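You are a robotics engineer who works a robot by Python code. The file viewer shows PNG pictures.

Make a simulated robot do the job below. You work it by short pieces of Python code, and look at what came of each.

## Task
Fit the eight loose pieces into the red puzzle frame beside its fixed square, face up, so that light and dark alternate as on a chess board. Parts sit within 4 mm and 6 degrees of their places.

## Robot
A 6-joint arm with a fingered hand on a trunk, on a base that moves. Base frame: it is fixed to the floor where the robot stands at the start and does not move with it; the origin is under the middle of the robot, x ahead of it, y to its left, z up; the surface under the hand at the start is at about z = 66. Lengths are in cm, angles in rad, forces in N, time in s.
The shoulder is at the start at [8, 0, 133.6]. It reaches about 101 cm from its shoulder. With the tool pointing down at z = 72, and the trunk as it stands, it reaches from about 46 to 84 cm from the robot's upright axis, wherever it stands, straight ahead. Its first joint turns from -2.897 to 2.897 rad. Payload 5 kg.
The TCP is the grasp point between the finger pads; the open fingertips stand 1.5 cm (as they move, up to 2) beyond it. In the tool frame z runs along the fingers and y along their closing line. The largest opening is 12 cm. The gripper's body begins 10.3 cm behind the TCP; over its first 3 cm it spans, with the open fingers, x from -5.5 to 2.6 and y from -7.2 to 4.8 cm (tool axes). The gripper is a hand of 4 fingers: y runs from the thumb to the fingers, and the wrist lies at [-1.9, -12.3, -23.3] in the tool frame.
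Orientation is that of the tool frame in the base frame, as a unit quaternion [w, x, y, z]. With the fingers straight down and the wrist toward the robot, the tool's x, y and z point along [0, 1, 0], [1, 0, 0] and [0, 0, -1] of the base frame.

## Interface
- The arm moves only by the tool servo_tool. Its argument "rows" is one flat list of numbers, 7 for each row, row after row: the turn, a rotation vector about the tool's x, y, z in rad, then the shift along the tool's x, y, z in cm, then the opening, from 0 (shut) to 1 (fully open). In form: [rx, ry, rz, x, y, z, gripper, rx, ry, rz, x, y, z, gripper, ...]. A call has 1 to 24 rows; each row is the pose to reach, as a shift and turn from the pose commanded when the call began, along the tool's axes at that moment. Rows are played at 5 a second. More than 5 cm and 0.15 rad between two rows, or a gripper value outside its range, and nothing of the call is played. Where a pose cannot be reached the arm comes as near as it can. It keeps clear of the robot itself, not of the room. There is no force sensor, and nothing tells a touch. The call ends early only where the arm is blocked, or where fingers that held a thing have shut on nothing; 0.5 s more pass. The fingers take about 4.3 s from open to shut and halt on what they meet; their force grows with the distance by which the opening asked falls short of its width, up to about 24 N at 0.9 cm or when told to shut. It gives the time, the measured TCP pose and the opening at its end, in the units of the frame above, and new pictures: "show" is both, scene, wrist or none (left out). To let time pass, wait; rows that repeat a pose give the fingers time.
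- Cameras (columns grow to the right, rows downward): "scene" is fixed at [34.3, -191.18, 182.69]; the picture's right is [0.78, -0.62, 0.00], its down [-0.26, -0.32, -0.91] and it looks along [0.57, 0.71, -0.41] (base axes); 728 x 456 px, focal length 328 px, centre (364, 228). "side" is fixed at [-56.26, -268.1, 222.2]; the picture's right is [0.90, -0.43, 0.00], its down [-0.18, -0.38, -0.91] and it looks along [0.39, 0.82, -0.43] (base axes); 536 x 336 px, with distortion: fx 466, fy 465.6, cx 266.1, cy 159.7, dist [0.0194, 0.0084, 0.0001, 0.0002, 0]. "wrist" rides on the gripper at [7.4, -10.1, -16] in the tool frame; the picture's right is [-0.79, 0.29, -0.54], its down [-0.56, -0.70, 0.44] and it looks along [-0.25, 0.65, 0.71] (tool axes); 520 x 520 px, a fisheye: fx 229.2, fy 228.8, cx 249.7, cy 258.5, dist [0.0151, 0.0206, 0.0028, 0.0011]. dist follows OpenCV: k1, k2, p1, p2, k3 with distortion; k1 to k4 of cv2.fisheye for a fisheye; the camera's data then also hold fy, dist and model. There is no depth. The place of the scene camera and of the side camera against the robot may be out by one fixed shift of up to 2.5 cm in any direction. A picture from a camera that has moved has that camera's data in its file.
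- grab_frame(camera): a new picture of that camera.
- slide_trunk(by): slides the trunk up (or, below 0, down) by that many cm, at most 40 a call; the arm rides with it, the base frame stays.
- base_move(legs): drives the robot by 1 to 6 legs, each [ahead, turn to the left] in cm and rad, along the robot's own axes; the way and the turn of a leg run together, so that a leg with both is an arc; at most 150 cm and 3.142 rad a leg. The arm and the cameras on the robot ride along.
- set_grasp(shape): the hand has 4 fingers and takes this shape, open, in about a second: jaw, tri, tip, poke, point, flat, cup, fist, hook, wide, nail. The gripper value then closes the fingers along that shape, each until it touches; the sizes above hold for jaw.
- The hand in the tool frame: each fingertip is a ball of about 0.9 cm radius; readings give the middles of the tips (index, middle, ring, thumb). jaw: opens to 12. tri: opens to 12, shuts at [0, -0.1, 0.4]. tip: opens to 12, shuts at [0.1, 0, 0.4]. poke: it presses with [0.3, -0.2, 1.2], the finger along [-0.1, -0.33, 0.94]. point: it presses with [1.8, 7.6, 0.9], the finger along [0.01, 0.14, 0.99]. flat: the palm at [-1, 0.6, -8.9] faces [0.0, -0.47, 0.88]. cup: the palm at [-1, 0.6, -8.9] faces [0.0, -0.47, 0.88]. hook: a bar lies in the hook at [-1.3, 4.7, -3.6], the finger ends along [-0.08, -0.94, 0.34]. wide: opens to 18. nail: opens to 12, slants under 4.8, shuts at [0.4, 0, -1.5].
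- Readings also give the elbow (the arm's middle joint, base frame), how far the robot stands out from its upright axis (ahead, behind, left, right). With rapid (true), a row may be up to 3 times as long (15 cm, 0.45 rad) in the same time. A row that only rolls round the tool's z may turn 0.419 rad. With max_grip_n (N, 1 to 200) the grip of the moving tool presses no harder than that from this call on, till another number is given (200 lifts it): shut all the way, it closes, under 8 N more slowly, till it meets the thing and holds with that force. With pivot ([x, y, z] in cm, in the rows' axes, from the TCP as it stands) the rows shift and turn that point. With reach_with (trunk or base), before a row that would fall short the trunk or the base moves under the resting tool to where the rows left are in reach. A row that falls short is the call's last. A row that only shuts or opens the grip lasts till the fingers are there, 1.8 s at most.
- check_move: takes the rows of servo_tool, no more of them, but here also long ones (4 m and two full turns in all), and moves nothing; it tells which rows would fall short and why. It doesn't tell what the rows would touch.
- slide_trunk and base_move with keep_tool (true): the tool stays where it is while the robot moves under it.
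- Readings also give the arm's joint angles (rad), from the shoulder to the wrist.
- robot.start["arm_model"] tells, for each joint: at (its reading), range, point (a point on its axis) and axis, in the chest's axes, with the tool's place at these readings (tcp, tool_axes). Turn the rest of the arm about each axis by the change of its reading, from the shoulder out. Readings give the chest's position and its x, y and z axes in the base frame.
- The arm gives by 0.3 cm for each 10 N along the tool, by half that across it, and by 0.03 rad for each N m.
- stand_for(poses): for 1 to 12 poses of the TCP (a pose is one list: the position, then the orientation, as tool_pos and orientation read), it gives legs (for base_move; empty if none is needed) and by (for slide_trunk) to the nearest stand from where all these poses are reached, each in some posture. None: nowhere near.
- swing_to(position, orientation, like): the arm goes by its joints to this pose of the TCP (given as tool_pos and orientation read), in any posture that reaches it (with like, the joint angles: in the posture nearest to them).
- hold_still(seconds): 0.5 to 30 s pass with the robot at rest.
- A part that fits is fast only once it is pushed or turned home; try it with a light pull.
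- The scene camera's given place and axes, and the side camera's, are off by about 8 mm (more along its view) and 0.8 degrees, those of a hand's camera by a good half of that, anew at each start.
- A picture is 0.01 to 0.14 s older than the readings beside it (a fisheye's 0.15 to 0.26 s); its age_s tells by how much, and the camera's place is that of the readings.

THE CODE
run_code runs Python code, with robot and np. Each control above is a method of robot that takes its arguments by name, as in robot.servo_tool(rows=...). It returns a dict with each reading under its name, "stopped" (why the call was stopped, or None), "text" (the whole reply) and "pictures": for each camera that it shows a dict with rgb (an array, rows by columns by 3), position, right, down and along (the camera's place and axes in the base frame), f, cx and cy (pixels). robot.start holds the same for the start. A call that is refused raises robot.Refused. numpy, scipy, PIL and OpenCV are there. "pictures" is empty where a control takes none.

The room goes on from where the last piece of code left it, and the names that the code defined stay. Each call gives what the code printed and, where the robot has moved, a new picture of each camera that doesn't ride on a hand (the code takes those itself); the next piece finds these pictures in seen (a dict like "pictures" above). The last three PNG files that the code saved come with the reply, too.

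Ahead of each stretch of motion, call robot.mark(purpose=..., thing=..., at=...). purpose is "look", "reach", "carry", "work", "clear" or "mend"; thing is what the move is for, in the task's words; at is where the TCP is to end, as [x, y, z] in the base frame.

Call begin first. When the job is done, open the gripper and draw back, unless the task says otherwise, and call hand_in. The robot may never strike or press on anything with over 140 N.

Request:
begin()

```text
The code runs in /workdir/runs/start0.
clock: 0.0
tool_pos: [70.06, 14.01, 100.76]
orientation: [0.001, 0.708, 0.707, 0.0]
finger_gap: 11.95
shape: jaw
fingertips: [[0.81, 6.75, 0.42], [-1.3, 6.93, 0.47], [-3.52, 6.9, 0.05], [0.07, -6.95, 0.27]]
joint angles: [-0.237, 0.578, 0.0, 1.826, -0.145, -1.768, 0.162]
elbow: [32.62, 5.88, 101.58]
trunk travel left (down, up): [-61.5, 22.5]
robot x, y, heading: [0.15, 0.01, 0.007]
stands out: [79.3, 29.6, 33.8, 33.8]
chest position: [0.01, 0.0, 133.57]
chest axes: [[1.0, 0.0, -0.0001], [0.0, 1.0, 0.0], [0.0001, 0.0, 1.0]]
at 0 s; pictures: scene, side
```

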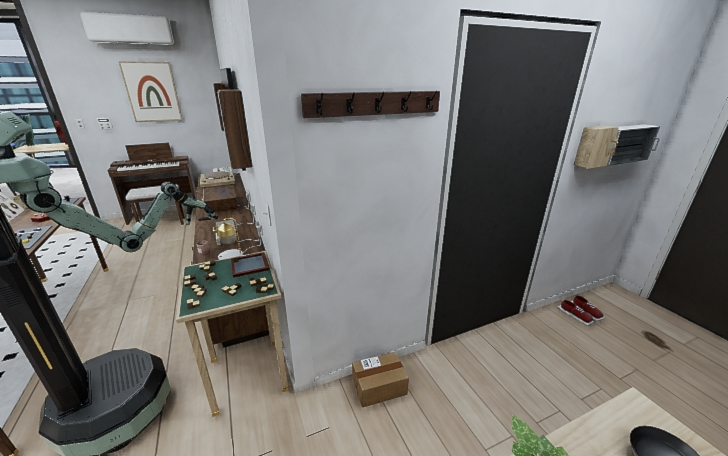

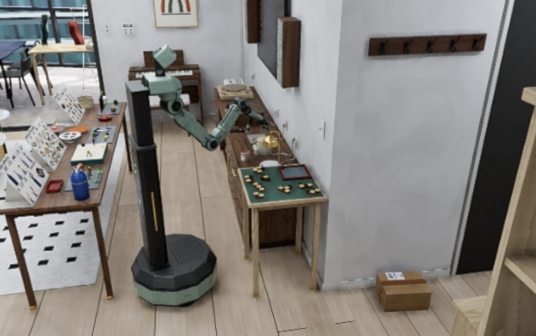

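```python
from PIL import Image
import cv2, json
print(robot.start.keys())
print(robot.start['arm_model'])
for k,v in robot.start['pictures'].items(): print(k,{a:b for a,b in v.items() if a!='rgb'})
r=robot.grab_frame(camera='wrist')
print(r['text'])
w=r['pictures']['wrist']
print({a:b for a,b in w.items() if a!='rgb'})
Image.fromarray(w['rgb']).resize((1040,1040),Image.LANCZOS).save('w.png')
s=robot.start['pictures']['scene']['rgb']
Image.fromarray(s).crop((160,230,300,340)).resize((1260,990),Image.BICUBIC).save('s.png')
s=robot.start['pictures']['side']['rgb']
Image.fromarray(s).crop((225,140,345,220)).resize((1200,800),Image.BICUBIC).save('s2.png')
```

```text
dict_keys(['stopped', 'text', 'clock', 'tool_pos', 'orientation', 'finger_gap', 'shape', 'fingertips', 'joint angles', 'elbow', 'trunk travel left (down, up)', 'robot x, y, heading', 'stands out', 'chest position', 'chest axes', 'pictures', 'arm_model'])
{'at': [-0.23719, 0.57701, 0.0, 1.82509, -0.14451, -1.76802, 0.16214], 'range': [[-2.86234, 2.86234], [-1.15192, 2.16421], [0.0, 0.0], [0.03491, 2.56563], [-2.86234, 2.86234], [-2.00713, 2.00713], [-3.00197, 3.00197]], 'point': [[7.99, -0.01, 10.51], [7.99, -0.01, 0.01], [14.46, 1.56, -10.23], [32.73, 5.98, -32.0], [42.63, 8.37, -26.57], [57.77, 12.03, -9.5], [61.98, 12.03, -15.09]], 'axis': [[0.0001, 0.0, -1.0], [0.235, -0.972, 0.0], [0.0, 0.0, 0.0], [0.235, -0.972, 0.0], [0.655, 0.1584, 0.7389], [0.1292, -0.9869, 0.097], [0.6018, 0.0003, -0.7987]], 'slides': [False, False, False, False, False, False, False], 'tcp': [70.06, 13.98, -32.8], 'tool_axes': [[-0.0002, 1.0, 0.0002], [1.0, 0.0002, 0.0], [0.0, 0.0002, -1.0]]}
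scene {'position': array([  34.3 , -191.18,  182.69]), 'right': array([ 0.7829, -0.6222,  0.    ]), 'down': array([-0.2559, -0.322 , -0.9115]), 'along': array([ 0.5671,  0.7136, -0.4113]), 'f': 327.7, 'cx': 364.0, 'cy': 228.0, 'age_s': 0.087}
wrist {'position': array([ 59.95,  21.41, 116.83]), 'right': array([ 0.2881, -0.7893,  0.5423]), 'down': array([-0.7005, -0.5598, -0.4426]), 'along': array([ 0.6528, -0.2523, -0.7142]), 'f': 229.2, 'cx': 249.7, 'cy': 258.5, 'fy': 228.8, 'dist': array([0.0151, 0.0206, 0.0028, 0.0011]), 'model': 'fisheye', 'age_s': 0.207}
side {'position': array([ -56.26, -268.1 ,  222.2 ]), 'right': array([ 0.903 , -0.4297,  0.    ]), 'down': array([-0.1828, -0.384 , -0.905 ]), 'along': array([ 0.3889,  0.8172, -0.4253]), 'f': 466.0, 'cx': 266.1, 'cy': 159.7, 'fy': 465.6, 'dist': array([0.0194, 0.0084, 0.0001, 0.0002, 0.    ]), 'model': 'radial', 'age_s': 0.081}
taken
{'position': array([ 59.95,  21.41, 116.83]), 'right': array([ 0.2881, -0.7893,  0.5423]), 'down': array([-0.7005, -0.5598, -0.4426]), 'along': array([ 0.6528, -0.2523, -0.7142]), 'f': 229.2, 'cx': 249.7, 'cy': 258.5, 'fy': 228.8, 'dist': array([0.0151, 0.0206, 0.0028, 0.0011]), 'model': 'fisheye', 'age_s': 0.207}
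at 0 s; pictures: w.png, s.png, s2.png
```

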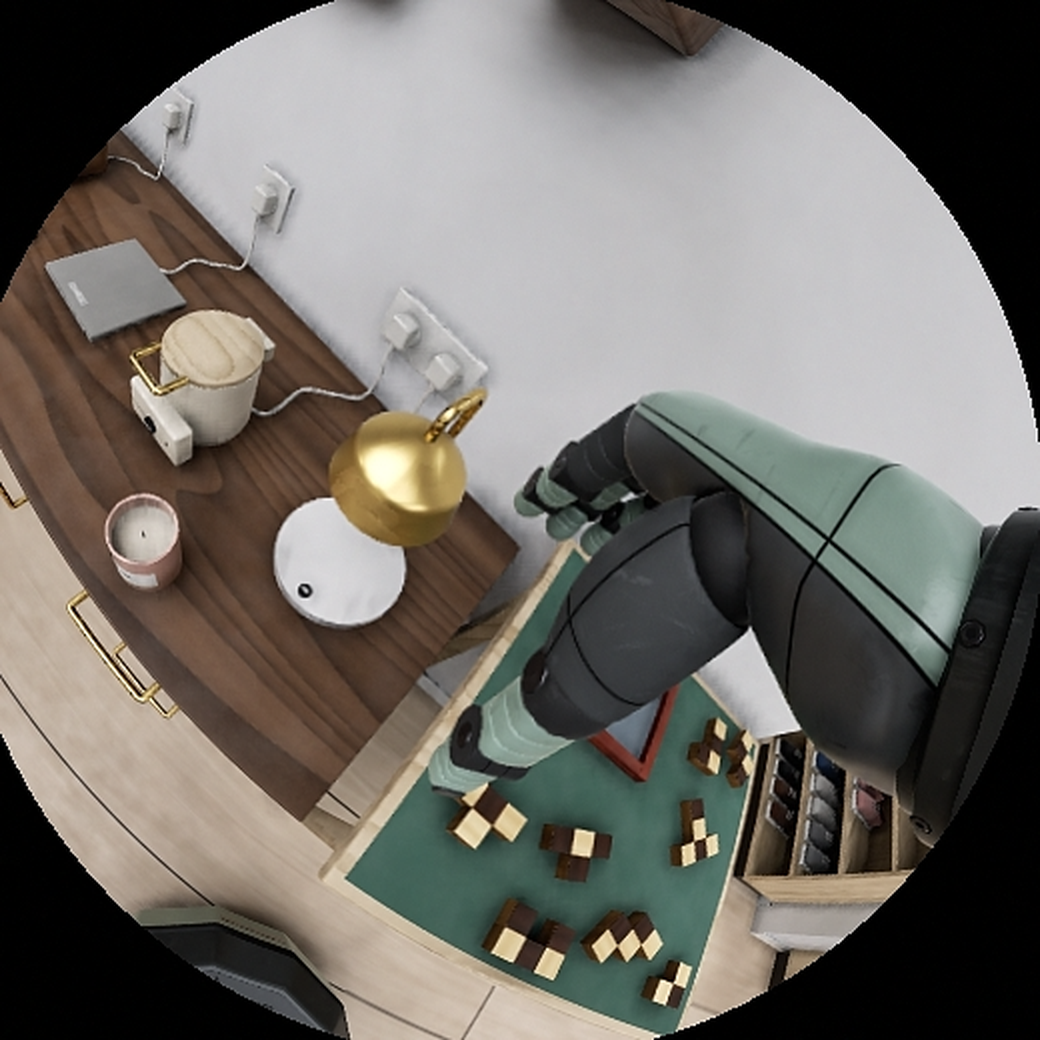

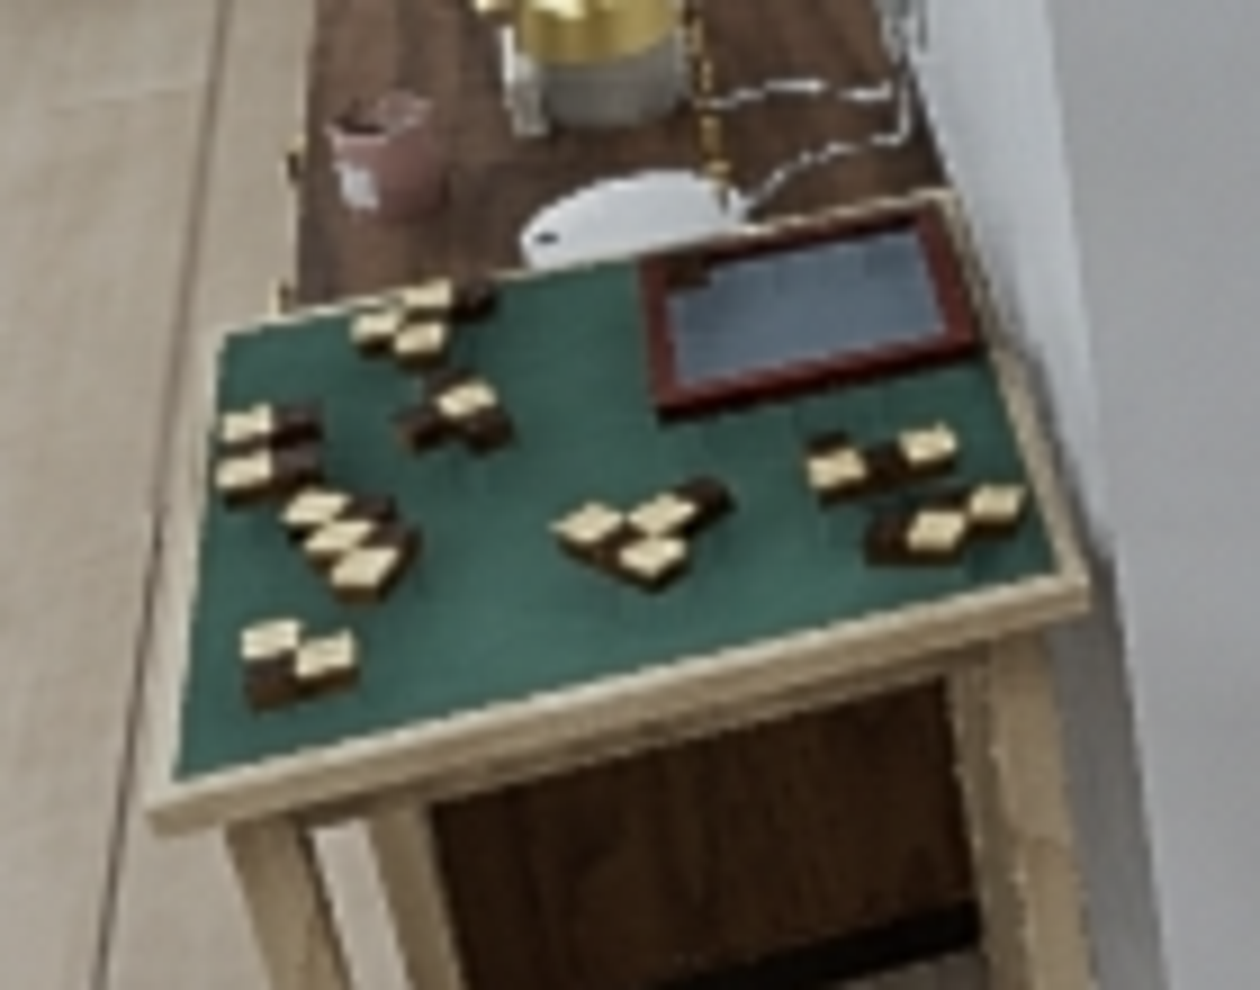

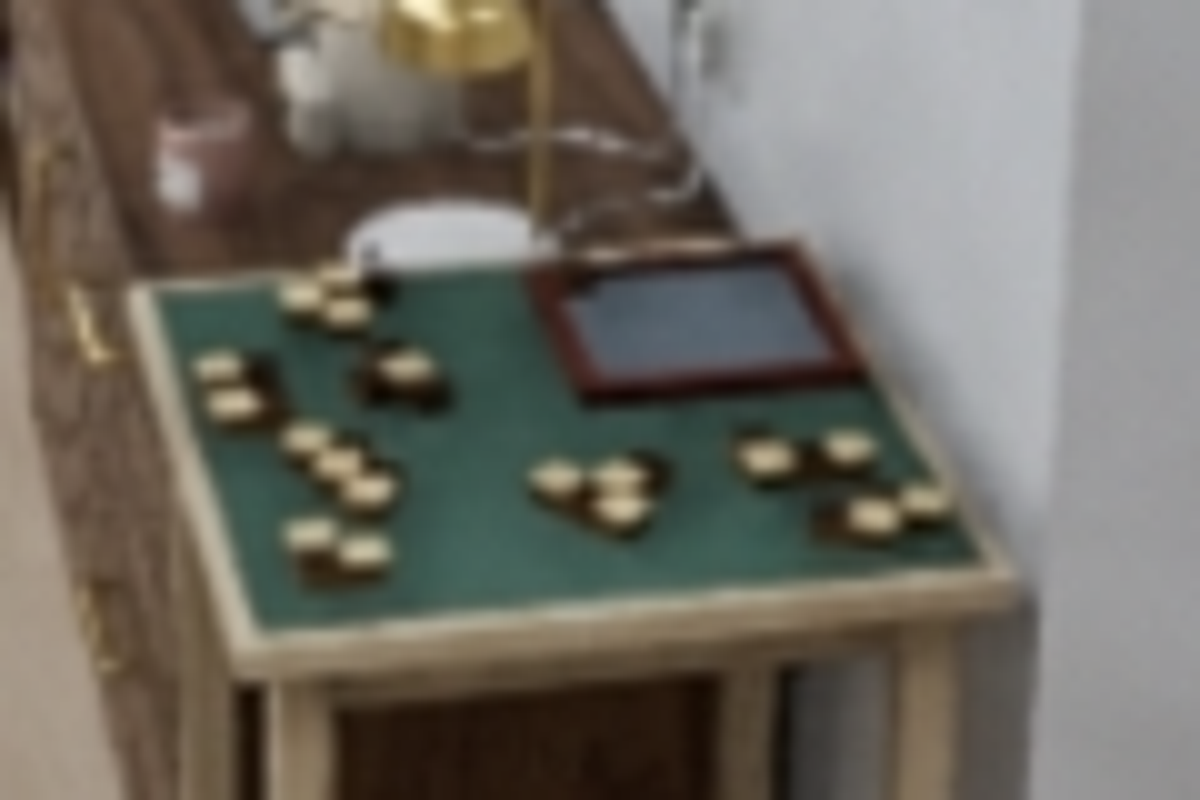

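```python
from scipy.spatial.transform import Rotation as Rot
from scipy.optimize import least_squares
def camR(c): return np.array([c['right'],c['down'],c['along']],float)
def proj(c,P):
    P=np.asarray(P,float); q=(P-c['position'])@camR(c).T
    fx=c['f']; fy=c.get('fy',fx)
    if c.get('model')=='fisheye':
        r=np.hypot(q[...,0],q[...,1]); th=np.arctan2(r,q[...,2]); k=c['dist']
        td=th*(1+k[0]*th**2+k[1]*th**4+k[2]*th**6+k[3]*th**8)
        s=td/np.maximum(r,1e-9)
        return np.stack([fx*q[...,0]*s+c['cx'],fy*q[...,1]*s+c['cy']],-1)
    x=q[...,0]/q[...,2]; y=q[...,1]/q[...,2]
    if 'dist' in c:
        k1,k2,p1,p2,k3=c['dist']; r2=x*x+y*y; s=1+k1*r2+k2*r2**2+k3*r2**3
        x,y=x*s+2*p1*x*y+p2*(r2+2*x*x), y*s+p1*(r2+2*y*y)+2*p2*x*y
    return np.stack([fx*x+c['cx'],fy*y+c['cy']],-1)
def ray(c,uv):
    uv=np.asarray(uv,float); fx=c['f']; fy=c.get('fy',fx)
    x=(uv[...,0]-c['cx'])/fx; y=(uv[...,1]-c['cy'])/fy
    if c.get('model')=='fisheye':
        td=np.hypot(x,y); th=td.copy(); k=c['dist']
        for _ in range(30):
            f=th*(1+k[0]*th**2+k[1]*th**4+k[2]*th**6+k[3]*th**8)-td
            th=th-f/(1+3*k[0]*th**2+5*k[1]*th**4+7*k[2]*th**6+9*k[3]*th**8)
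        s=np.sin(th)/np.maximum(td,1e-9)
        q=np.stack([x*s,y*s,np.cos(th)],-1)
    else:
        if 'dist' in c:
            k1,k2=c['dist'][:2]; x0,y0=x,y
            for _ in range(10):
                r2=x*x+y*y; s=1+k1*r2+k2*r2*r2; x=x0/s;y=y0/s
        q=np.stack([x,y,np.ones_like(x)],-1); q/=np.linalg.norm(q,axis=-1,keepdims=True)
    return q@camR(c)
def hit(c,uv,z):
    d=ray(c,uv); t=(z-c['position'][2])/d[...,2]
    return c['position']+d*t[...,None]
def tri(obs):
    A=np.zeros((3,3));b=np.zeros(3)
    for c,uv in obs:
        d=ray(c,uv);M=np.eye(3)-np.outer(d,d);A+=M;b+=M@c['position']
    p=np.linalg.solve(A,b)
    return p,[np.round(proj(c,p)-uv,1) for c,uv in obs]
def ortho(c,z,x0,x1,y0,y1,s=20,grid=5):
    # picture: up = +x, right = -y
    ys=y1-(np.arange(int((y1-y0)*s))+.5)/s; xs=x1-(np.arange(int((x1-x0)*s))+.5)/s
    Y,X=np.meshgrid(ys,xs); P=np.stack([X,Y,np.full_like(X,z)],-1)
    uv=proj(c,P).astype(np.float32)
    im=cv2.remap(np.ascontiguousarray(c['rgb']),uv[...,0],uv[...,1],cv2.INTER_CUBIC)
    if grid:
        for x in np.arange(np.ceil(x0/grid)*grid,x1,grid):
            r=int((x1-x)*s); cv2.line(im,(0,r),(12,r),(255,255,0),1); cv2.putText(im,'%g'%x,(14,r+4),0,0.45,(255,255,0),1)
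            for y in np.arange(np.ceil(y0/grid)*grid,y1,grid):
                cv2.drawMarker(im,(int((y1-y)*s),r),(0,255,255),cv2.MARKER_CROSS,5,1)
        for y in np.arange(np.ceil(y0/grid)*grid,y1,grid):
            q=int((y1-y)*s); cv2.line(im,(q,0),(q,12),(255,255,0),1); cv2.putText(im,'%g'%y,(q-12,26),0,0.45,(255,255,0),1)
    return im
def save(im,n): Image.fromarray(im).save(n)
sc=robot.start['pictures']['scene']; sd=robot.start['pictures']['side']; w0=w
S=lambda u,v:np.array([160+u/9-.5,230+v/9-.5]); D=lambda u,v:np.array([225+u/10-.5,140+v/10-.5]); W=lambda u,v:np.array([u/2-.5,v/2-.5])
for n,a,b,c_ in [('U1',W(508,945),S(247,424),D(222,367)),('U2',W(549,963),S(245,469),D(235,403)),('T',W(583,843),S(468,399),D(406,367)),('o1',W(658,992),S(272,637),D(312,537)),('o2',W(681,973),S(326,656),D(365,551)),('F',W(510,822),S(421,340),D(346,314)),('corner',W(345,878),S(224,338),D(150,292))]:
    print(n,tri([(w0,a),(sc,b)]),tri([(w0,a),(sd,c_)]))
```

```text
U1 (array([53.6554194, -5.935746 , 81.6963731]), [array([ 0.5, -1.4]), array([-0.5,  0.1])]) (array([52.61077027, -8.89305012, 77.87348093]), [array([-0.1,  0.3]), array([ 0.1, -0. ])])
U2 (array([ 52.45425764, -11.07005692,  81.5379275 ]), [array([ 0.3, -1.1]), array([-0.4,  0.1])]) (array([ 51.32331809, -14.29773362,  77.98123032]), [array([-0.3,  0.7]), array([ 0.2, -0. ])])
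T (array([ 64.90335071, -11.43065002,  81.5097418 ]), [array([ 1.5, -3.4]), array([-1.3,  0.6])]) (array([ 64.19300503, -14.309562  ,  77.99838981]), [array([-1.1,  1.6]), array([ 0.6, -0.2])])
o1 (array([ 49.71904088, -28.94159914,  80.6936491 ]), [array([ 0.3, -1.3]), array([-0.7,  0.1])]) (array([ 48.49930054, -32.8865883 ,  77.85009275]), [array([-0.1,  0.4]), array([ 0.2, -0. ])])
o2 (array([ 51.78337393, -32.67550397,  80.64376524]), [array([ 0.2, -0.7]), array([-0.4,  0.1])]) (array([ 50.77463676, -36.33723439,  78.10229125]), [array([-0.5,  1. ]), array([ 0.4, -0.1])])
F (array([64.59261304, -2.37194889, 81.75471632]), [array([ 1.5, -3.2]), array([-1.1,  0.5])]) (array([64.0462361 , -4.82634629, 77.73058562]), [array([-1.2,  1.6]), array([ 0.5, -0.2])])
corner (array([55.25455632,  8.99873197, 80.30719721]), [array([ 0.6, -1.2]), array([-0.4,  0.1])]) (array([54.24783599,  7.56099744, 75.86091739]), [array([-0.7,  0.9]), array([ 0.3, -0. ])])
at 0 s; pictures: none, as the robot has not moved
```

```python
save(ortho(w0,79.5,40,110,-50,20,14),'a.png'); save(ortho(sc,81.3,40,110,-50,20,14),'b.png'); save(ortho(sd,78,40,110,-50,20,14),'c.png')
```

```text
at 0 s; pictures: a.png, b.png, c.png
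```

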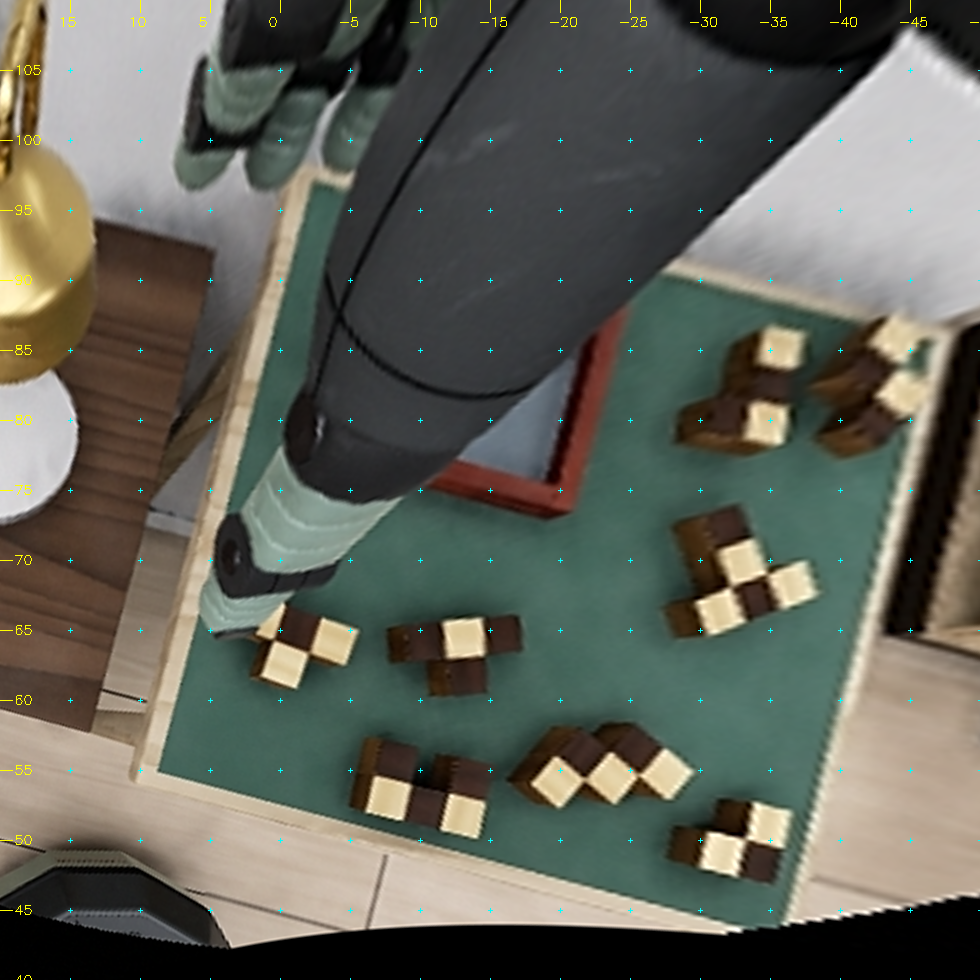

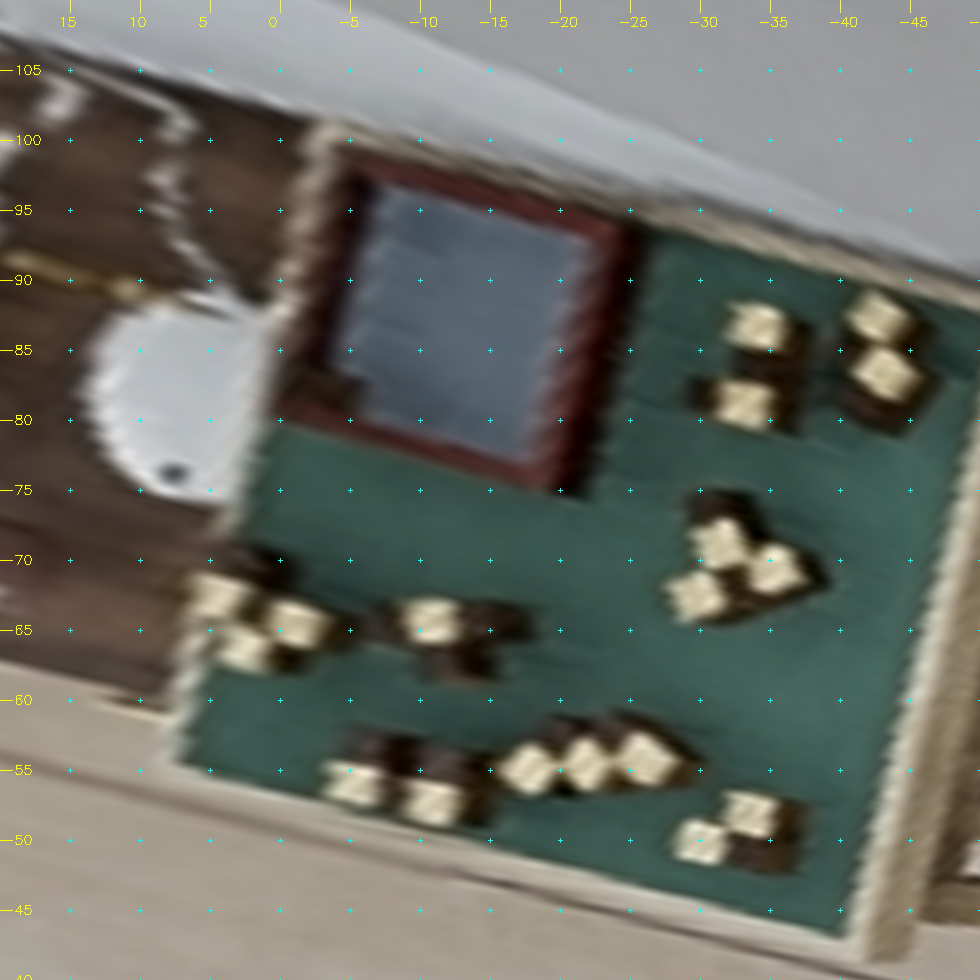

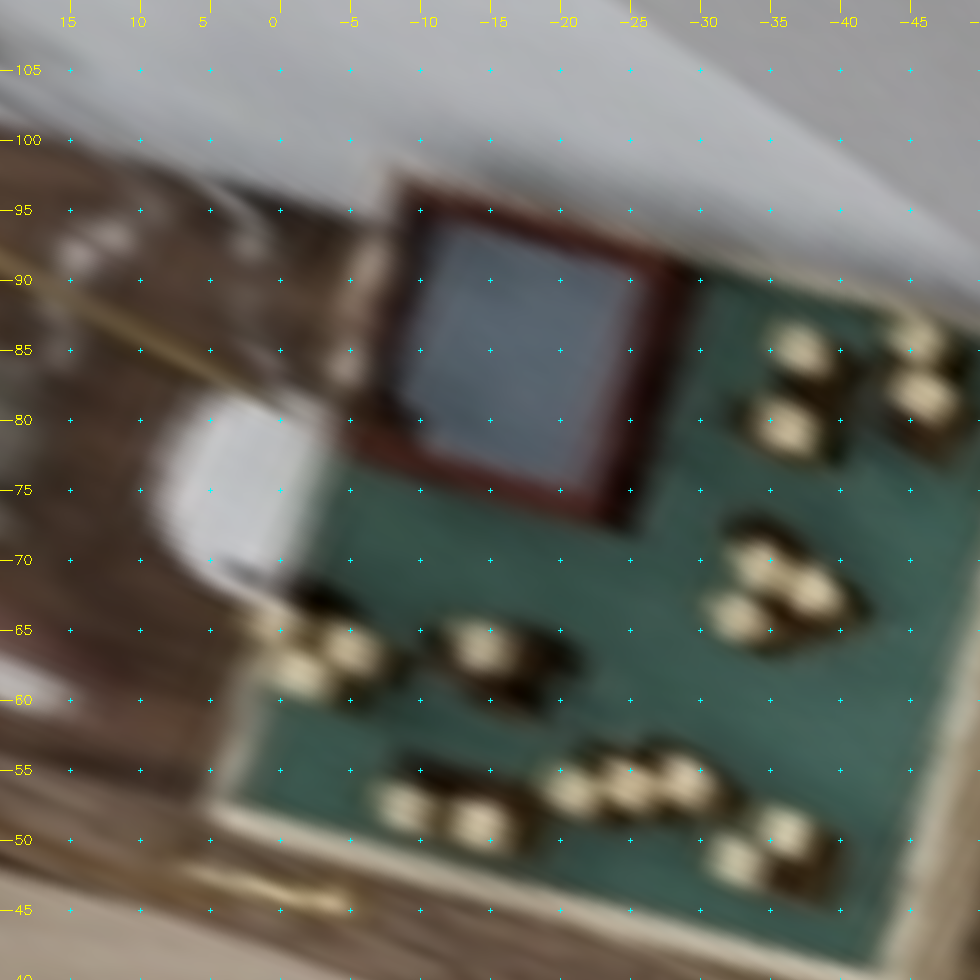

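```python
# cells (i,j,light) in piece frame: i along local x, j along local y
PC={'F':[(0,0,0),(-1,0,1),(0,-1,1),(0,1,1),(1,1,0)],
'T4':[(0,0,1),(0,1,0),(0,-1,0),(-1,0,0)],
'U':[(0,0,0),(0,1,1),(0,-1,1),(1,1,0),(1,-1,0)],
'W':[(0,0,1),(-1,1,1),(1,-1,1),(0,1,0),(1,0,0)],
'V':[(0,0,0),(0,1,1),(1,0,1)],
'T5':[(0,0,0),(0,1,1),(0,-1,1),(1,0,1),(2,0,0)],
'L':[(0,0,1),(1,0,0),(2,0,1),(0,1,0)],
'S':[(0,0,1),(-1,0,0),(0,1,0),(1,1,1)]}
P0={'F':(65,-1.2,-18),'T4':(64.5,-13.1,4),'U':(52.4,-10.4,-13),'W':(54.5,-23.6,-39),'V':(48.3,-34.3,-10),'T5':(67.3,-33.8,21),'L':(79.7,-34.8,-10),'S':(82,-44.5,-48)}
def rot(c,k):
    i,j,l=c
    for _ in range(k%4): i,j=-j,i
    return i,j,l
def solve(fixed=(0,5)):
    sols=[]; names=list(PC)
    pl={}
    for n in names:
        pl[n]=[]
        for k in range(4):
            cs=[rot(c,k) for c in PC[n]]
            for a in range(6):
                for b in range(6):
                    cc=[(i+a,j+b) for i,j,l in cs]
                    if all(0<=i<6 and 0<=j<6 and (i,j)!=fixed for i,j in cc) and (a+b+fixed[0]+fixed[1])%2==cs[0][2]:
                        pl[n].append((k,a,b,frozenset(cc)))
    def rec(occ,used):
        if len(used)==8: sols.append(dict(used));return
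        e=next((i,j) for i in range(6) for j in range(6) if (i,j) not in occ)
        for n in names:
            if n in used: continue
            for p in pl[n]:
                if e in p[3] and not (p[3]&occ):
                    used[n]=p;rec(occ|p[3],used);del used[n]
    rec(frozenset([fixed]),{})
    return sols
def show(s):
    for i in range(5,-1,-1):
        print(' '.join('%-2s'%next((n for n in s if (i,j) in s[n][3]),'#') for j in range(5,-1,-1)))
sols=solve()
for s in sols:
    show(s); print({n:(s[n][:3], (s[n][0]*90-14-P0[n][2]+180)%360-180) for n in s}); print()
print('lamp',tri([(w0,W(398,480)),(sd,np.array([271,141.]))]),tri([(w0,W(398,480)),(sc,np.array([226,230.]))]))
print('lamp top',tri([(w0,W(470,395)),(sd,np.array([275,130.]))]))
print('lamp base',hit(w0,W(340,562),67))
save(np.array(Image.fromarray(sd['rgb']).crop((110,30,350,320)).resize((960,1160),Image.BICUBIC)),'a.png')
save(np.array(Image.fromarray(sc['rgb']).crop((0,60,320,456)).resize((960,1188),Image.BICUBIC)),'b.png')
```

```text
U  U  F  T4 T4 T4
U  F  F  F  T4 W 
U  U  T5 F  W  W 
T5 T5 T5 W  W  L 
V  V  T5 S  S  L 
#  V  S  S  L  L 
{'L': ((0, 0, 0), -4), 'S': ((3, 0, 2), -56), 'V': ((1, 1, 4), 86), 'T5': ((1, 2, 3), 55), 'W': ((2, 3, 1), -155), 'F': ((2, 4, 3), -176), 'U': ((3, 4, 5), -91), 'T4': ((0, 5, 1), -18)}

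lamp (array([84.82313133, 20.38959001, 86.53252317]), [array([ 1.3, -1.3]), array([-0.3,  0.3])]) (array([83.97836879, 20.70905923, 90.53911954]), [array([  7.1, -12.2]), array([-2.2,  2.6])])
lamp top (array([88.11739327, 19.86254228, 95.28330259]), [array([-0.2,  0.5]), array([ 0.1, -0.1])])
lamp base [84.81088504 20.35621889 67.        ]
at 0 s; pictures: a.png, b.png
```

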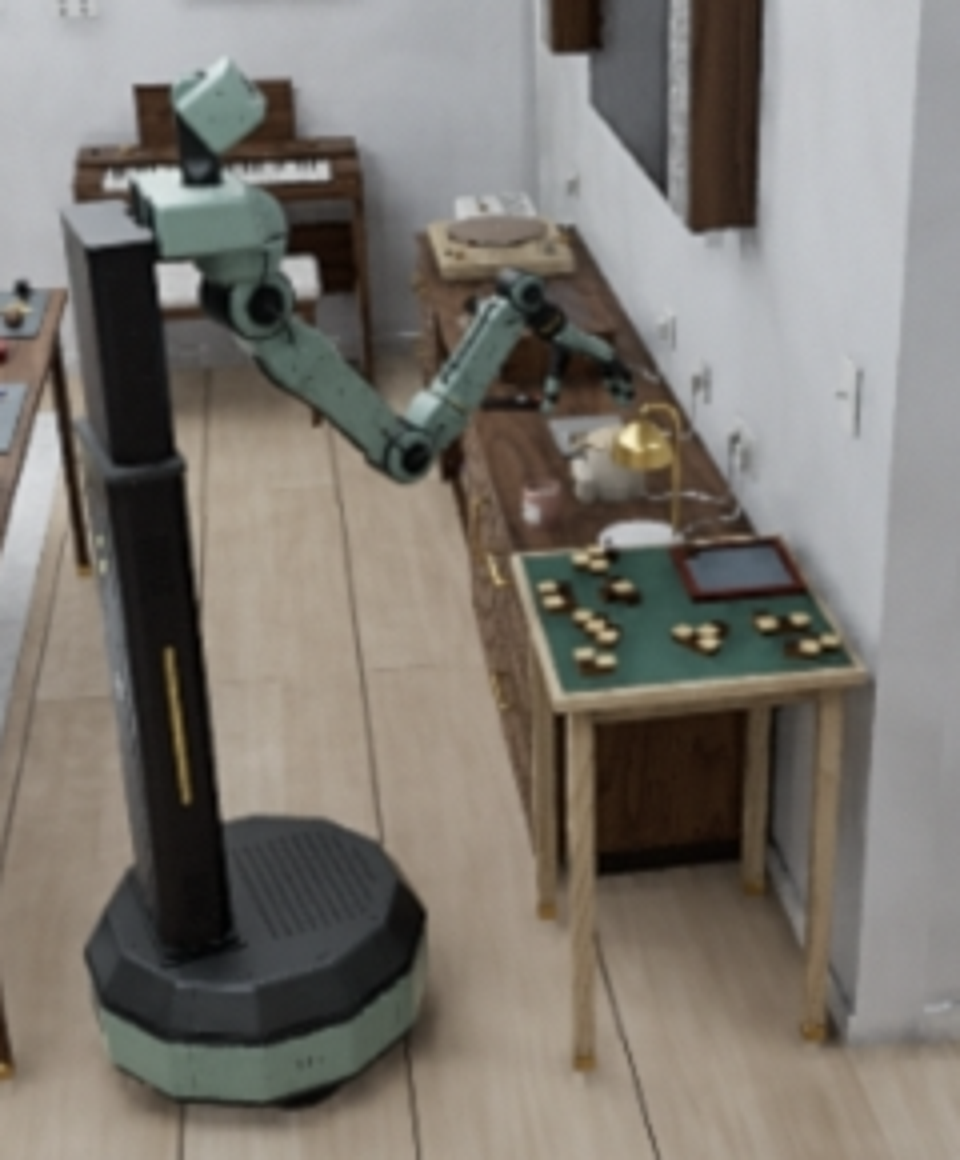

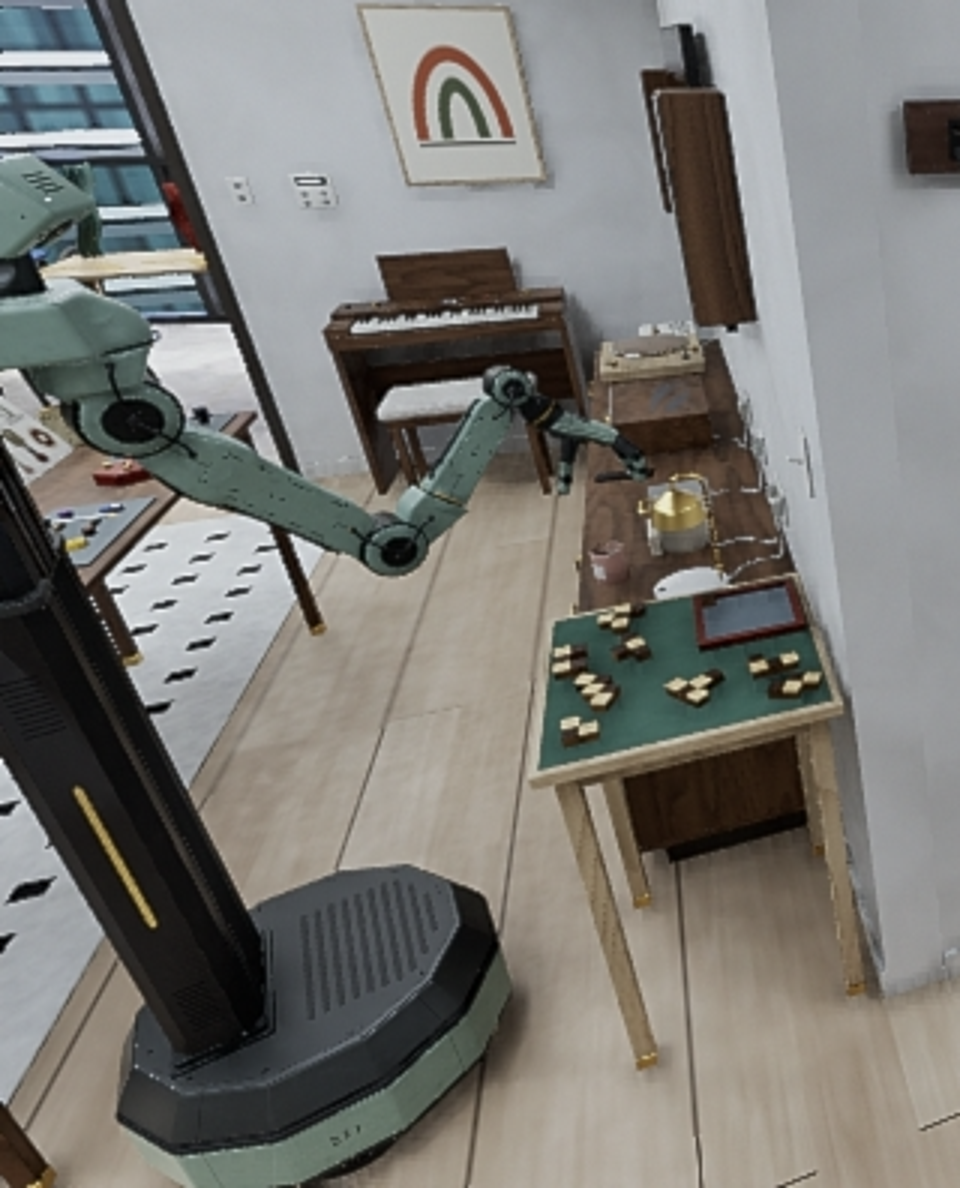

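```python
AM=robot.start['arm_model']; Q0=np.array(AM['at']); RNG=np.array(AM['range']); PT=np.array(AM['point']); AX=np.array(AM['axis'])
JI=[0,1,3,4,5,6]
def rodr(a,t):
    a=a/np.linalg.norm(a);K=np.array([[0,-a[2],a[1]],[a[2],0,-a[0]],[-a[1],a[0],0]]);return np.eye(3)+np.sin(t)*K+(1-np.cos(t))*K@K
def fk(q,allp=False):
    R=np.eye(3);t=np.zeros(3);pts=[]
    for i in JI:
        pts.append(R@PT[i]+t)
        Ri=rodr(AX[i],q[i]-Q0[i]); t=t+R@(PT[i]-Ri@PT[i]); R=R@Ri
    p=R@np.array(AM['tcp'])+t; Rt=R@np.array(AM['tool_axes']).T
    return (p,Rt,pts) if allp else (p,Rt)
RD=np.array([[0,1,0],[1,0,0],[0,0,-1.]]).T
def Rz(d): return rodr(np.array([0,0,1.]),np.radians(d))
def Ryaw(d): return Rz(d)@RD
WR=np.array(AM['tool_axes'])@(PT[5]-np.array(AM['tcp'])); A6=np.array(AM['tool_axes'])@AX[6]
L1=np.linalg.norm(PT[3]-PT[1]);L2=np.linalg.norm(PT[5]-PT[3])
el=lambda v:np.arctan2(v[2],np.hypot(v[0],v[1]))
e1=el(PT[3]-PT[1]);e2=el(PT[5]-PT[3]);az0=np.arctan2(PT[5][1]-PT[1][1],PT[5][0]-PT[1][0])
def ik(p,R,chest=(0,0,133.57),hd=0,flip=False):
    Rc=Rz(hd); p=Rc.T@(np.array(p,float)-chest); R=Rc.T@R
    wv=p+R@WR-PT[1]; d=np.linalg.norm(wv)
    if d>L1+L2: return None
    q=Q0.copy(); q[0]=Q0[0]-(np.arctan2(wv[1],wv[0])-az0)
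    a=np.arccos((L1*L1+d*d-L2*L2)/(2*L1*d)); b=np.arccos((L2*L2+d*d-L1*L1)/(2*L2*d))
    q[1]=Q0[1]+(el(wv)-a-e1); q[3]=Q0[3]+(a+b)-(e2-e1)
    R3=rodr(AX[0],q[0]-Q0[0])@rodr(AX[1],q[1]-Q0[1])@rodr(AX[3],q[3]-Q0[3])
    a6=R3.T@R@A6; a4=AX[4]/np.linalg.norm(AX[4])
    ang=np.arccos(np.clip(a6@a4,-1,1)); q[5]=ang if flip else -ang
    n=np.cross(a4,a6)*(1 if flip else -1); n/=np.linalg.norm(n)
    q[4]=(Q0[4]+np.arctan2(np.cross(AX[5],n)@a4,AX[5]@n)+np.pi)%(2*np.pi)-np.pi
    _,R6=fk(q); rv=Rot.from_matrix(R6.T@R).as_rotvec(); q[6]=(Q0[6]+rv@A6+np.pi)%(2*np.pi)-np.pi
    return q
def margin(q): return -1 if q is None else min(min(q[i]-RNG[i][0],RNG[i][1]-q[i]) for i in JI)
print(L1,L2,WR,A6,ik([70.06,14,100.76],RD))
def yr(p,chest,hd=0):
    return ''.join('#' if margin(ik(p,Ryaw(y),np.array(chest),hd))>0.08 else '.' for y in range(-180,181,10))
print(' '*22+''.join('|' if y%90==0 else ' ' for y in range(-180,181,10)))
for ch in [(0,0,133.6),(0,0,145),(8,0,133.6),(10,-3,140),(10,-3,125)]:
    print(ch)
    for n,p in list(P0.items())+[('far',(95,-7)),('fr',(91,-21)),('Ff',(90.5,-12)),('near',(80,-7))]:
        print('%-5s %-15s'%(n,p[:2]),yr([p[0],p[1],79],ch),yr([p[0],p[1],86],ch))
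```

```text
40.89728352837141 34.20312997373194 [ -1.942882 -12.29039  -23.30039 ] [1.9900000e-05 6.0180006e-01 7.9870006e-01] [-0.23770638  0.57696594  0.          1.82480459 -0.14507218 -1.76776562
  0.16252836]
                      |        |        |        |        |
(0, 0, 133.6)
F     (65, -1.2)      ........#########################.... ..........#################..........
T4    (64.5, -13.1)   .......########################...... .........#################...........
U     (52.4, -10.4)   .........#################........... ...........#############.............
W     (54.5, -23.6)   .......###################........... .........###############.............
V     (48.3, -34.3)   .....###################............. .......###############...............
T5    (67.3, -33.8)   ......#################.............. .....###################.............
L     (79.7, -34.8)   .............####.................... ...........########..................
S     (82, -44.5)     ..................................... .....................................
far   (95, -7)        ..................................... .....................................
fr    (91, -21)       ..................................... .....................................
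Ff    (90.5, -12)     ..................................... ................##...................
near  (80, -7)        ..........##############............. .........################............
(0, 0, 145)
F     (65, -1.2)      .......#####################......... ....###########################......
T4    (64.5, -13.1)   ......####################........... ....#########################........
U     (52.4, -10.4)   ......#########################...... ........###################..........
W     (54.5, -23.6)   .############################........ ......######################.........
V     (48.3, -34.3)   ###########################.........# ....#######################..........
T5    (67.3, -33.8)   .........###########................. .......###############...............
L     (79.7, -34.8)   ..................................... .....................................
S     (82, -44.5)     ..................................... .....................................
far   (95, -7)        ..................................... .....................................
fr    (91, -21)       ..................................... .....................................
Ff    (90.5, -12)     ..................................... .....................................
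near  (80, -7)        ..............######................. ............###########..............
(8, 0, 133.6)
F     (65, -1.2)      ..........#################.......... ............##############...........
T4    (64.5, -13.1)   ........##################........... ..........##############.............
U     (52.4, -10.4)   .........################............ ...........############..............
W     (54.5, -23.6)   .......#################............. .........#############...............
V     (48.3, -34.3)   ......#################.............. .......##############................
T5    (67.3, -33.8)   ..########################........... ......######################.........
L     (79.7, -34.8)   ........#############................ .......################..............
S     (82, -44.5)     ............####..................... ..........#########..................
far   (95, -7)        ...............#####................. .............#########...............
fr    (91, -21)       ............########................. ...........##########................
Ff    (90.5, -12)     ............##########............... ..........#############..............
near  (80, -7)        .......####################.......... .....#..#####################........
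(10, -3, 140)
F     (65, -1.2)      .........#####################....... ...........################..........
T4    (64.5, -13.1)   .......#####################......... .........#################...........
U     (52.4, -10.4)   ........##################........... ..........###############............
W     (54.5, -23.6)   ......###################............ ........###############..............
V     (48.3, -34.3)   ....####################............. ......################...............
T5    (67.3, -33.8)   ...#######################........... .....########################........
L     (79.7, -34.8)   ........#############................ .......################..............
S     (82, -44.5)     ............#####.................... ..........#########..................
far   (95, -7)        ................##................... .............#########...............
fr    (91, -21)       .............######.................. ...........###########...............
Ff    (90.5, -12)     ............#########................ ..........#############..............
near  (80, -7)        .......####################.......... ......#######################........
(10, -3, 125)
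F     (65, -1.2)      .............############............ ...............########..............
T4    (64.5, -13.1)   ...........#############............. .............########................
U     (52.4, -10.4)   ............##########............... .....................................
W     (54.5, -23.6)   ..........###########................ .............#####...................
V     (48.3, -34.3)   ........############................. ...........######....................
T5    (67.3, -33.8)   ........################............. .........#############...............
L     (79.7, -34.8)   .....###################............. ....#.###################............
S     (82, -44.5)     ........#############................ .......###############...............
far   (95, -7)        ...........############.............. ..........##############.............
fr    (91, -21)       .........##############.............. .........###############.............
Ff    (90.5, -12)     .........################............ ........##################...........
near  (80, -7)        .........####################.#...... ...........###############...........
at 0 s; pictures: none, as the robot has not moved
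```

```python
SOL=sols[0]; CELL=2.8; FA=-14; FC=np.array([85.5,-13.5])
def fcell(i,j): return FC+(Rz(FA)[:2,:2]@np.array([i-2.5,j-2.5]))*CELL
HS=np.arange(112,156.1,1)
def tint(p,yaw,b,hd,zs=(79,84)):
    ok=[h for h in HS if all(margin(q:=ik([p[0],p[1],z],Ryaw(yaw),np.array([b[0],b[1],h]),hd))>0.06 and q[3]>0.3 for z in zs)]
    return '%d-%d'%(ok[0],ok[-1]) if ok else '   -   '
for b,hd in [((8,-2),-14),((12,-3),-20),((14,-5),-25)]:
    print(b,hd)
    for n in PC:
        k,a,bb,cc=SOL[n]; d=(k*90+FA-P0[n][2]+180)%360-180
        pc=np.mean([fcell(*c) for c in cc],0)
        print('%-3s'%n,' | '.join('%4d %s > %4d %s'%((py-d+180)%360-180,tint(P0[n],py-d,b,hd),py,tint(pc,py,b,hd)) for py in (-104,-14,76)))
```

```text
(8, -2) -14
F     72 130-156 > -104    -    |  162    -    >  -14 112-144 | -108 147-155 >   76    -   
T4   -86 134-156 > -104    -    |    4 119-156 >  -14 112-141 |   94 142-152 >   76    -   
U    -13 127-156 > -104    -    |   77 143-156 >  -14 112-143 |  167    -    >   76    -   
W     51 136-156 > -104 119-127 |  141    -    >  -14 112-149 | -129 147-156 >   76 112-117
V    170 153-153 > -104 129-134 | -100 129-156 >  -14 112-154 |  -10 123-156 >   76 117-136
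T5  -159    -    > -104 123-127 |  -69 116-156 >  -14 112-151 |   21 117-153 >   76 112-127
L   -100 113-136 > -104 128-140 |  -10 112-147 >  -14 112-155 |   80    -    >   76 121-134
S    -48 112-139 > -104 129-139 |   42    -    >  -14 112-156 |  132    -    >   76 121-136
(12, -3) -20
F     72 131-156 > -104 120-125 |  162    -    >  -14 112-149 | -108 149-156 >   76 112-122
T4   -86 136-156 > -104 115-122 |    4 120-156 >  -14 112-147 |   94 144-156 >   76    -   
U    -13 131-156 > -104 117-118 |   77 143-156 >  -14 112-148 |  167    -    >   76 112-123
W     51 138-156 > -104 126-136 |  141    -    >  -14 112-153 | -129 149-156 >   76 118-131
V    170 155-156 > -104 134-140 | -100 129-156 >  -14 112-156 |  -10 124-156 >   76 122-143
T5  -159    -    > -104 129-136 |  -69 119-156 >  -14 112-155 |   21 120-156 >   76 118-137
L   -100 119-143 > -104 132-146 |  -10 112-152 >  -14 112-156 |   80    -    >   76 127-141
S    -48 112-145 > -104 134-145 |   42 112-119 >  -14 112-156 |  132    -    >   76 126-143
(14, -5) -25
F     72 130-156 > -104 124-129 |  162    -    >  -14 112-151 | -108 151-156 >   76 112-129
T4   -86 138-156 > -104 120-128 |    4 121-156 >  -14 112-150 |   94 144-156 >   76 112-123
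U    -13 133-156 > -104 122-123 |   77 142-156 >  -14 112-150 |  167    -    >   76 112-129
W     51 138-156 > -104 129-139 |  141    -    >  -14 112-156 | -129 150-156 >   76 121-136
V    170    -    > -104 136-142 | -100 130-156 >  -14 112-156 |  -10 125-156 >   76 123-146
T5  -159 147-147 > -104 132-138 |  -69 121-156 >  -14 112-156 |   21 122-156 >   76 120-141
L   -100 123-146 > -104 135-148 |  -10 112-155 >  -14 113-156 |   80 126-129 >   76 129-145
S    -48 112-149 > -104 137-147 |   42 112-129 >  -14 113-156 |  132    -    >   76 127-147
at 0 s; pictures: none, as the robot has not moved
```

```python
def dl(p): p=np.asarray(p); return np.round([p[0]*np.cos(np.radians(14))-p[1]*np.sin(np.radians(14)),p[0]*np.sin(np.radians(14))+p[1]*np.cos(np.radians(14))],1)
for n,p in [('legL',hit(sd,[110+547/4,30+915/4],0)),('legR',hit(sd,[110+583/4,30+1068/4],0)),('legL',hit(sc,[601/3,60+905/3],0)),('legR',hit(sc,[647/3,60+1065/3],0)),('sideb',hit(w0,W(305,820),66)),('wall',hit(w0,W(518,547),66)),('wall',hit(w0,W(130,140),66))]: print(n,p.round(1),dl(p))
save(np.hstack([ortho(sd,20,-60,70,-60,60,4,10),ortho(sc,20,-60,70,-60,60,4,10)]),'a.png')
b,hd=(15.6,-6.5),-26
for n in PC:
    k,a,bb,cc=SOL[n]; d=(k*90+FA-P0[n][2]+180)%360-180
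    pc=np.mean([fcell(*c) for c in cc],0)
    print('%-3s'%n,' | '.join('%4d %s > %4d %s'%((py-d+180)%360-180,tint(P0[n],py-d,b,hd),py,tint(pc,py,b,hd)) for py in (-104,-14,76)))
for h in (150,153,156):
  for p,y in [((70,14,100.8),0),((68,4,97),-45),((66,0,90),-80),((65,-1,85),-108),((65,-1,79),-108)]:
    print(h,p,y,ik(p,Ryaw(y),np.array([*b,h]),hd).round(2))
```

```text
legL [56.2  2.9  0. ] [53.8 16.4]
legR [ 45.  -38.8   0. ] [ 53.  -26.8]
legL [51.  17.2 -0. ] [45.4 29. ]
legR [ 47.4 -32.    0. ] [ 53.7 -19.6]
sideb [57.2 10.5 66. ] [53. 24.]
wall [103.6  -1.   66. ] [100.8  24.1]
wall [135.  118.5  66. ] [102.3 147.6]
F     72 130-156 > -104 127-132 |  162 153-153 >  -14 112-153 | -108 152-156 >   76 115-134
T4   -86 140-156 > -104 124-131 |    4 121-156 >  -14 112-152 |   94 145-156 >   76 113-129
U    -13 134-156 > -104 125-127 |   77 141-156 >  -14 112-152 |  167    -    >   76 112-133
W     51 138-156 > -104 132-142 |  141    -    >  -14 112-156 | -129 151-156 >   76 123-140
V    170    -    > -104 138-144 | -100 131-156 >  -14 113-156 |  -10 125-156 >   76 124-149
T5  -159 148-149 > -104 134-140 |  -69 122-156 >  -14 112-156 |   21 123-156 >   76 122-144
L   -100 126-149 > -104 137-150 |  -10 112-156 >  -14 114-156 |   80 129-134 >   76 130-148
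S    -48 112-151 > -104 138-148 |   42 112-134 >  -14 114-156 |  132    -    >   76 128-149
150 (70, 14, 100.8) 0 [-1.02  0.15  0.    1.95 -0.33 -1.53  0.48]
150 (68, 4, 97) -45 [-1.    0.11  0.    1.88 -0.64 -1.77  1.13]
150 (66, 0, 90) -80 [-0.96  0.17  0.    1.59 -0.65 -1.93  1.72]
150 (65, -1, 85) -108 [-0.9   0.28  0.    1.29 -0.5  -2.    2.22]
150 (65, -1, 79) -108 [-0.9   0.32  0.    1.06 -0.47 -1.83  2.32]
153 (70, 14, 100.8) 0 [-1.02  0.13  0.    1.89 -0.33 -1.45  0.51]
153 (68, 4, 97) -45 [-1.    0.1   0.    1.81 -0.63 -1.7   1.18]
153 (66, 0, 90) -80 [-0.96  0.17  0.    1.51 -0.63 -1.86  1.78]
153 (65, -1, 85) -108 [-0.9   0.29  0.    1.19 -0.48 -1.92  2.27]
153 (65, -1, 79) -108 [-0.9   0.35  0.    0.91 -0.46 -1.73  2.37]
156 (70, 14, 100.8) 0 [-1.02  0.1   0.    1.82 -0.33 -1.37  0.54]
156 (68, 4, 97) -45 [-1.    0.08  0.    1.73 -0.63 -1.63  1.23]
156 (66, 0, 90) -80 [-0.96  0.17  0.    1.42 -0.62 -1.78  1.83]
156 (65, -1, 85) -108 [-0.9   0.32  0.    1.06 -0.47 -1.83  2.32]
156 (65, -1, 79) -108 [-0.9   0.42  0.    0.71 -0.45 -1.61  2.43]
at 0 s; pictures: a.png
```

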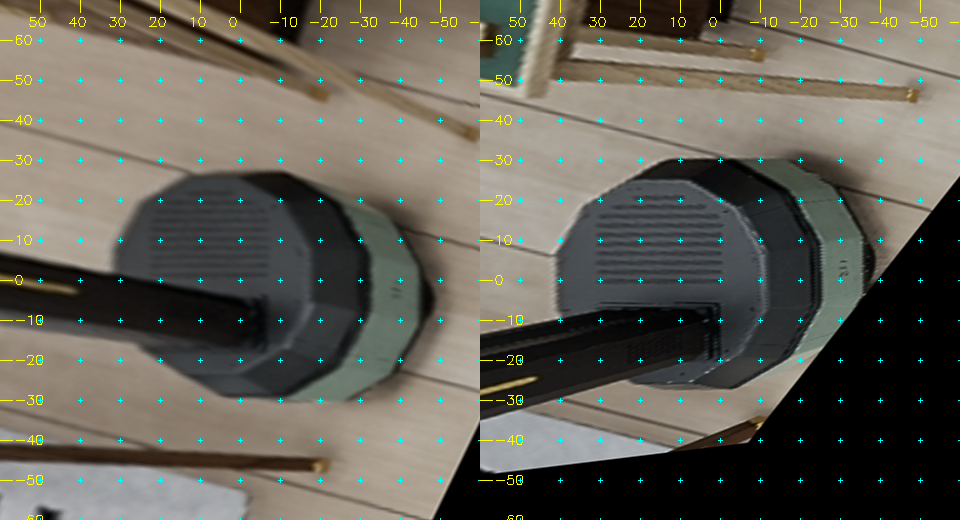

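```python
def q2R(q): return Rot.from_quat([q[1],q[2],q[3],q[0]]).as_matrix()
def yaw_of(R): 
    M=R@RD.T; return np.degrees(np.arctan2(M[1,0]-M[0,1],M[0,0]+M[1,1]))
VIEWS=[dict(cam=w0,r={k:v for k,v in robot.start.items() if k not in('pictures','arm_model')})]
robot.mark(purpose='reach',thing='first puzzle piece (F shape)',at=[65,-1,79])
r=robot.slide_trunk(by=20,keep_tool=True); print(r['text'])
if not r['stopped']:
    r=robot.base_move(legs=[[4,-0.45],[14,0]],keep_tool=True); print(r['text'])
    r=robot.set_grasp(shape='tip'); print(r['text'])
LAST=r
def snap():
    c=robot.grab_frame(camera='wrist')['pictures']['wrist']
    VIEWS.append(dict(cam=c,r={k:v for k,v in LAST.items() if k!='pictures'}))
    return c
def big(c,n='w.png'): save(cv2.resize(c['rgb'],None,fx=2,fy=2,interpolation=cv2.INTER_CUBIC),n)
c=snap(); big(c)
```

```text
clock: 3.4
tool_pos: [70.11, 13.95, 100.65]
orientation: [0.001, 0.708, 0.707, 0.0]
finger_gap: 11.97
shape: jaw
fingertips: [[0.81, 6.75, 0.42], [-1.3, 6.93, 0.47], [-3.52, 6.9, 0.05], [0.05, -6.97, 0.15]]
joint angles: [-0.237, 0.358, 0.0, 1.548, -0.148, -1.276, 0.234]
elbow: [25.58, 4.09, 116.54]
trunk travel left (down, up): [-81.5, 2.5]
robot x, y, heading: [0.15, 0.01, 0.007]
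stands out: [79.3, 29.6, 33.8, 33.8]
chest position: [0.08, -0.01, 153.28]
chest axes: [[1.0, 0.0, 0.0], [0.0, 1.0, 0.0], [0.0, 0.0, 1.0]]
clock: 10.9
tool_pos: [70.0, 14.03, 100.83]
orientation: [0.002, 0.707, 0.707, 0.0]
finger_gap: 11.97
shape: jaw
fingertips: [[0.81, 6.75, 0.42], [-1.3, 6.93, 0.47], [-3.52, 6.9, 0.05], [0.05, -6.97, 0.15]]
joint angles: [-1.042, 0.113, 0.0, 1.892, -0.346, -1.452, 0.529]
elbow: [30.46, -5.56, 113.37]
trunk travel left (down, up): [-81.2, 2.8]
robot x, y, heading: [16.26, -6.85, -0.455]
stands out: [48.4, 29.6, 47.4, 33.8]
chest position: [16.4, -7.04, 153.32]
chest axes: [[0.8985, -0.4389, 0.0004], [0.4389, 0.8985, -0.0001], [-0.0003, 0.0003, 1.0]]
clock: 11.8
tool_pos: [70.02, 14.02, 100.82]
orientation: [0.002, 0.707, 0.707, 0.0]
finger_gap: 11.61
shape: tip
fingertips: [[0.16, 6.32, 0.52], [-1.12, -0.44, -5.43], [-3.29, -0.89, -5.99], [0.05, -6.97, 0.15]]
joint angles: [-1.042, 0.113, 0.0, 1.892, -0.346, -1.452, 0.529]
elbow: [30.52, -5.9, 113.37]
trunk travel left (down, up): [-81.2, 2.8]
robot x, y, heading: [16.25, -6.84, -0.455]
stands out: [46.0, 29.6, 47.0, 33.8]
chest position: [16.44, -7.06, 153.32]
chest axes: [[0.8985, -0.4389, 0.0], [0.4389, 0.8985, -0.0001], [0.0001, 0.0001, 1.0]]
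at 12 s; pictures: scene, side, w.png
```

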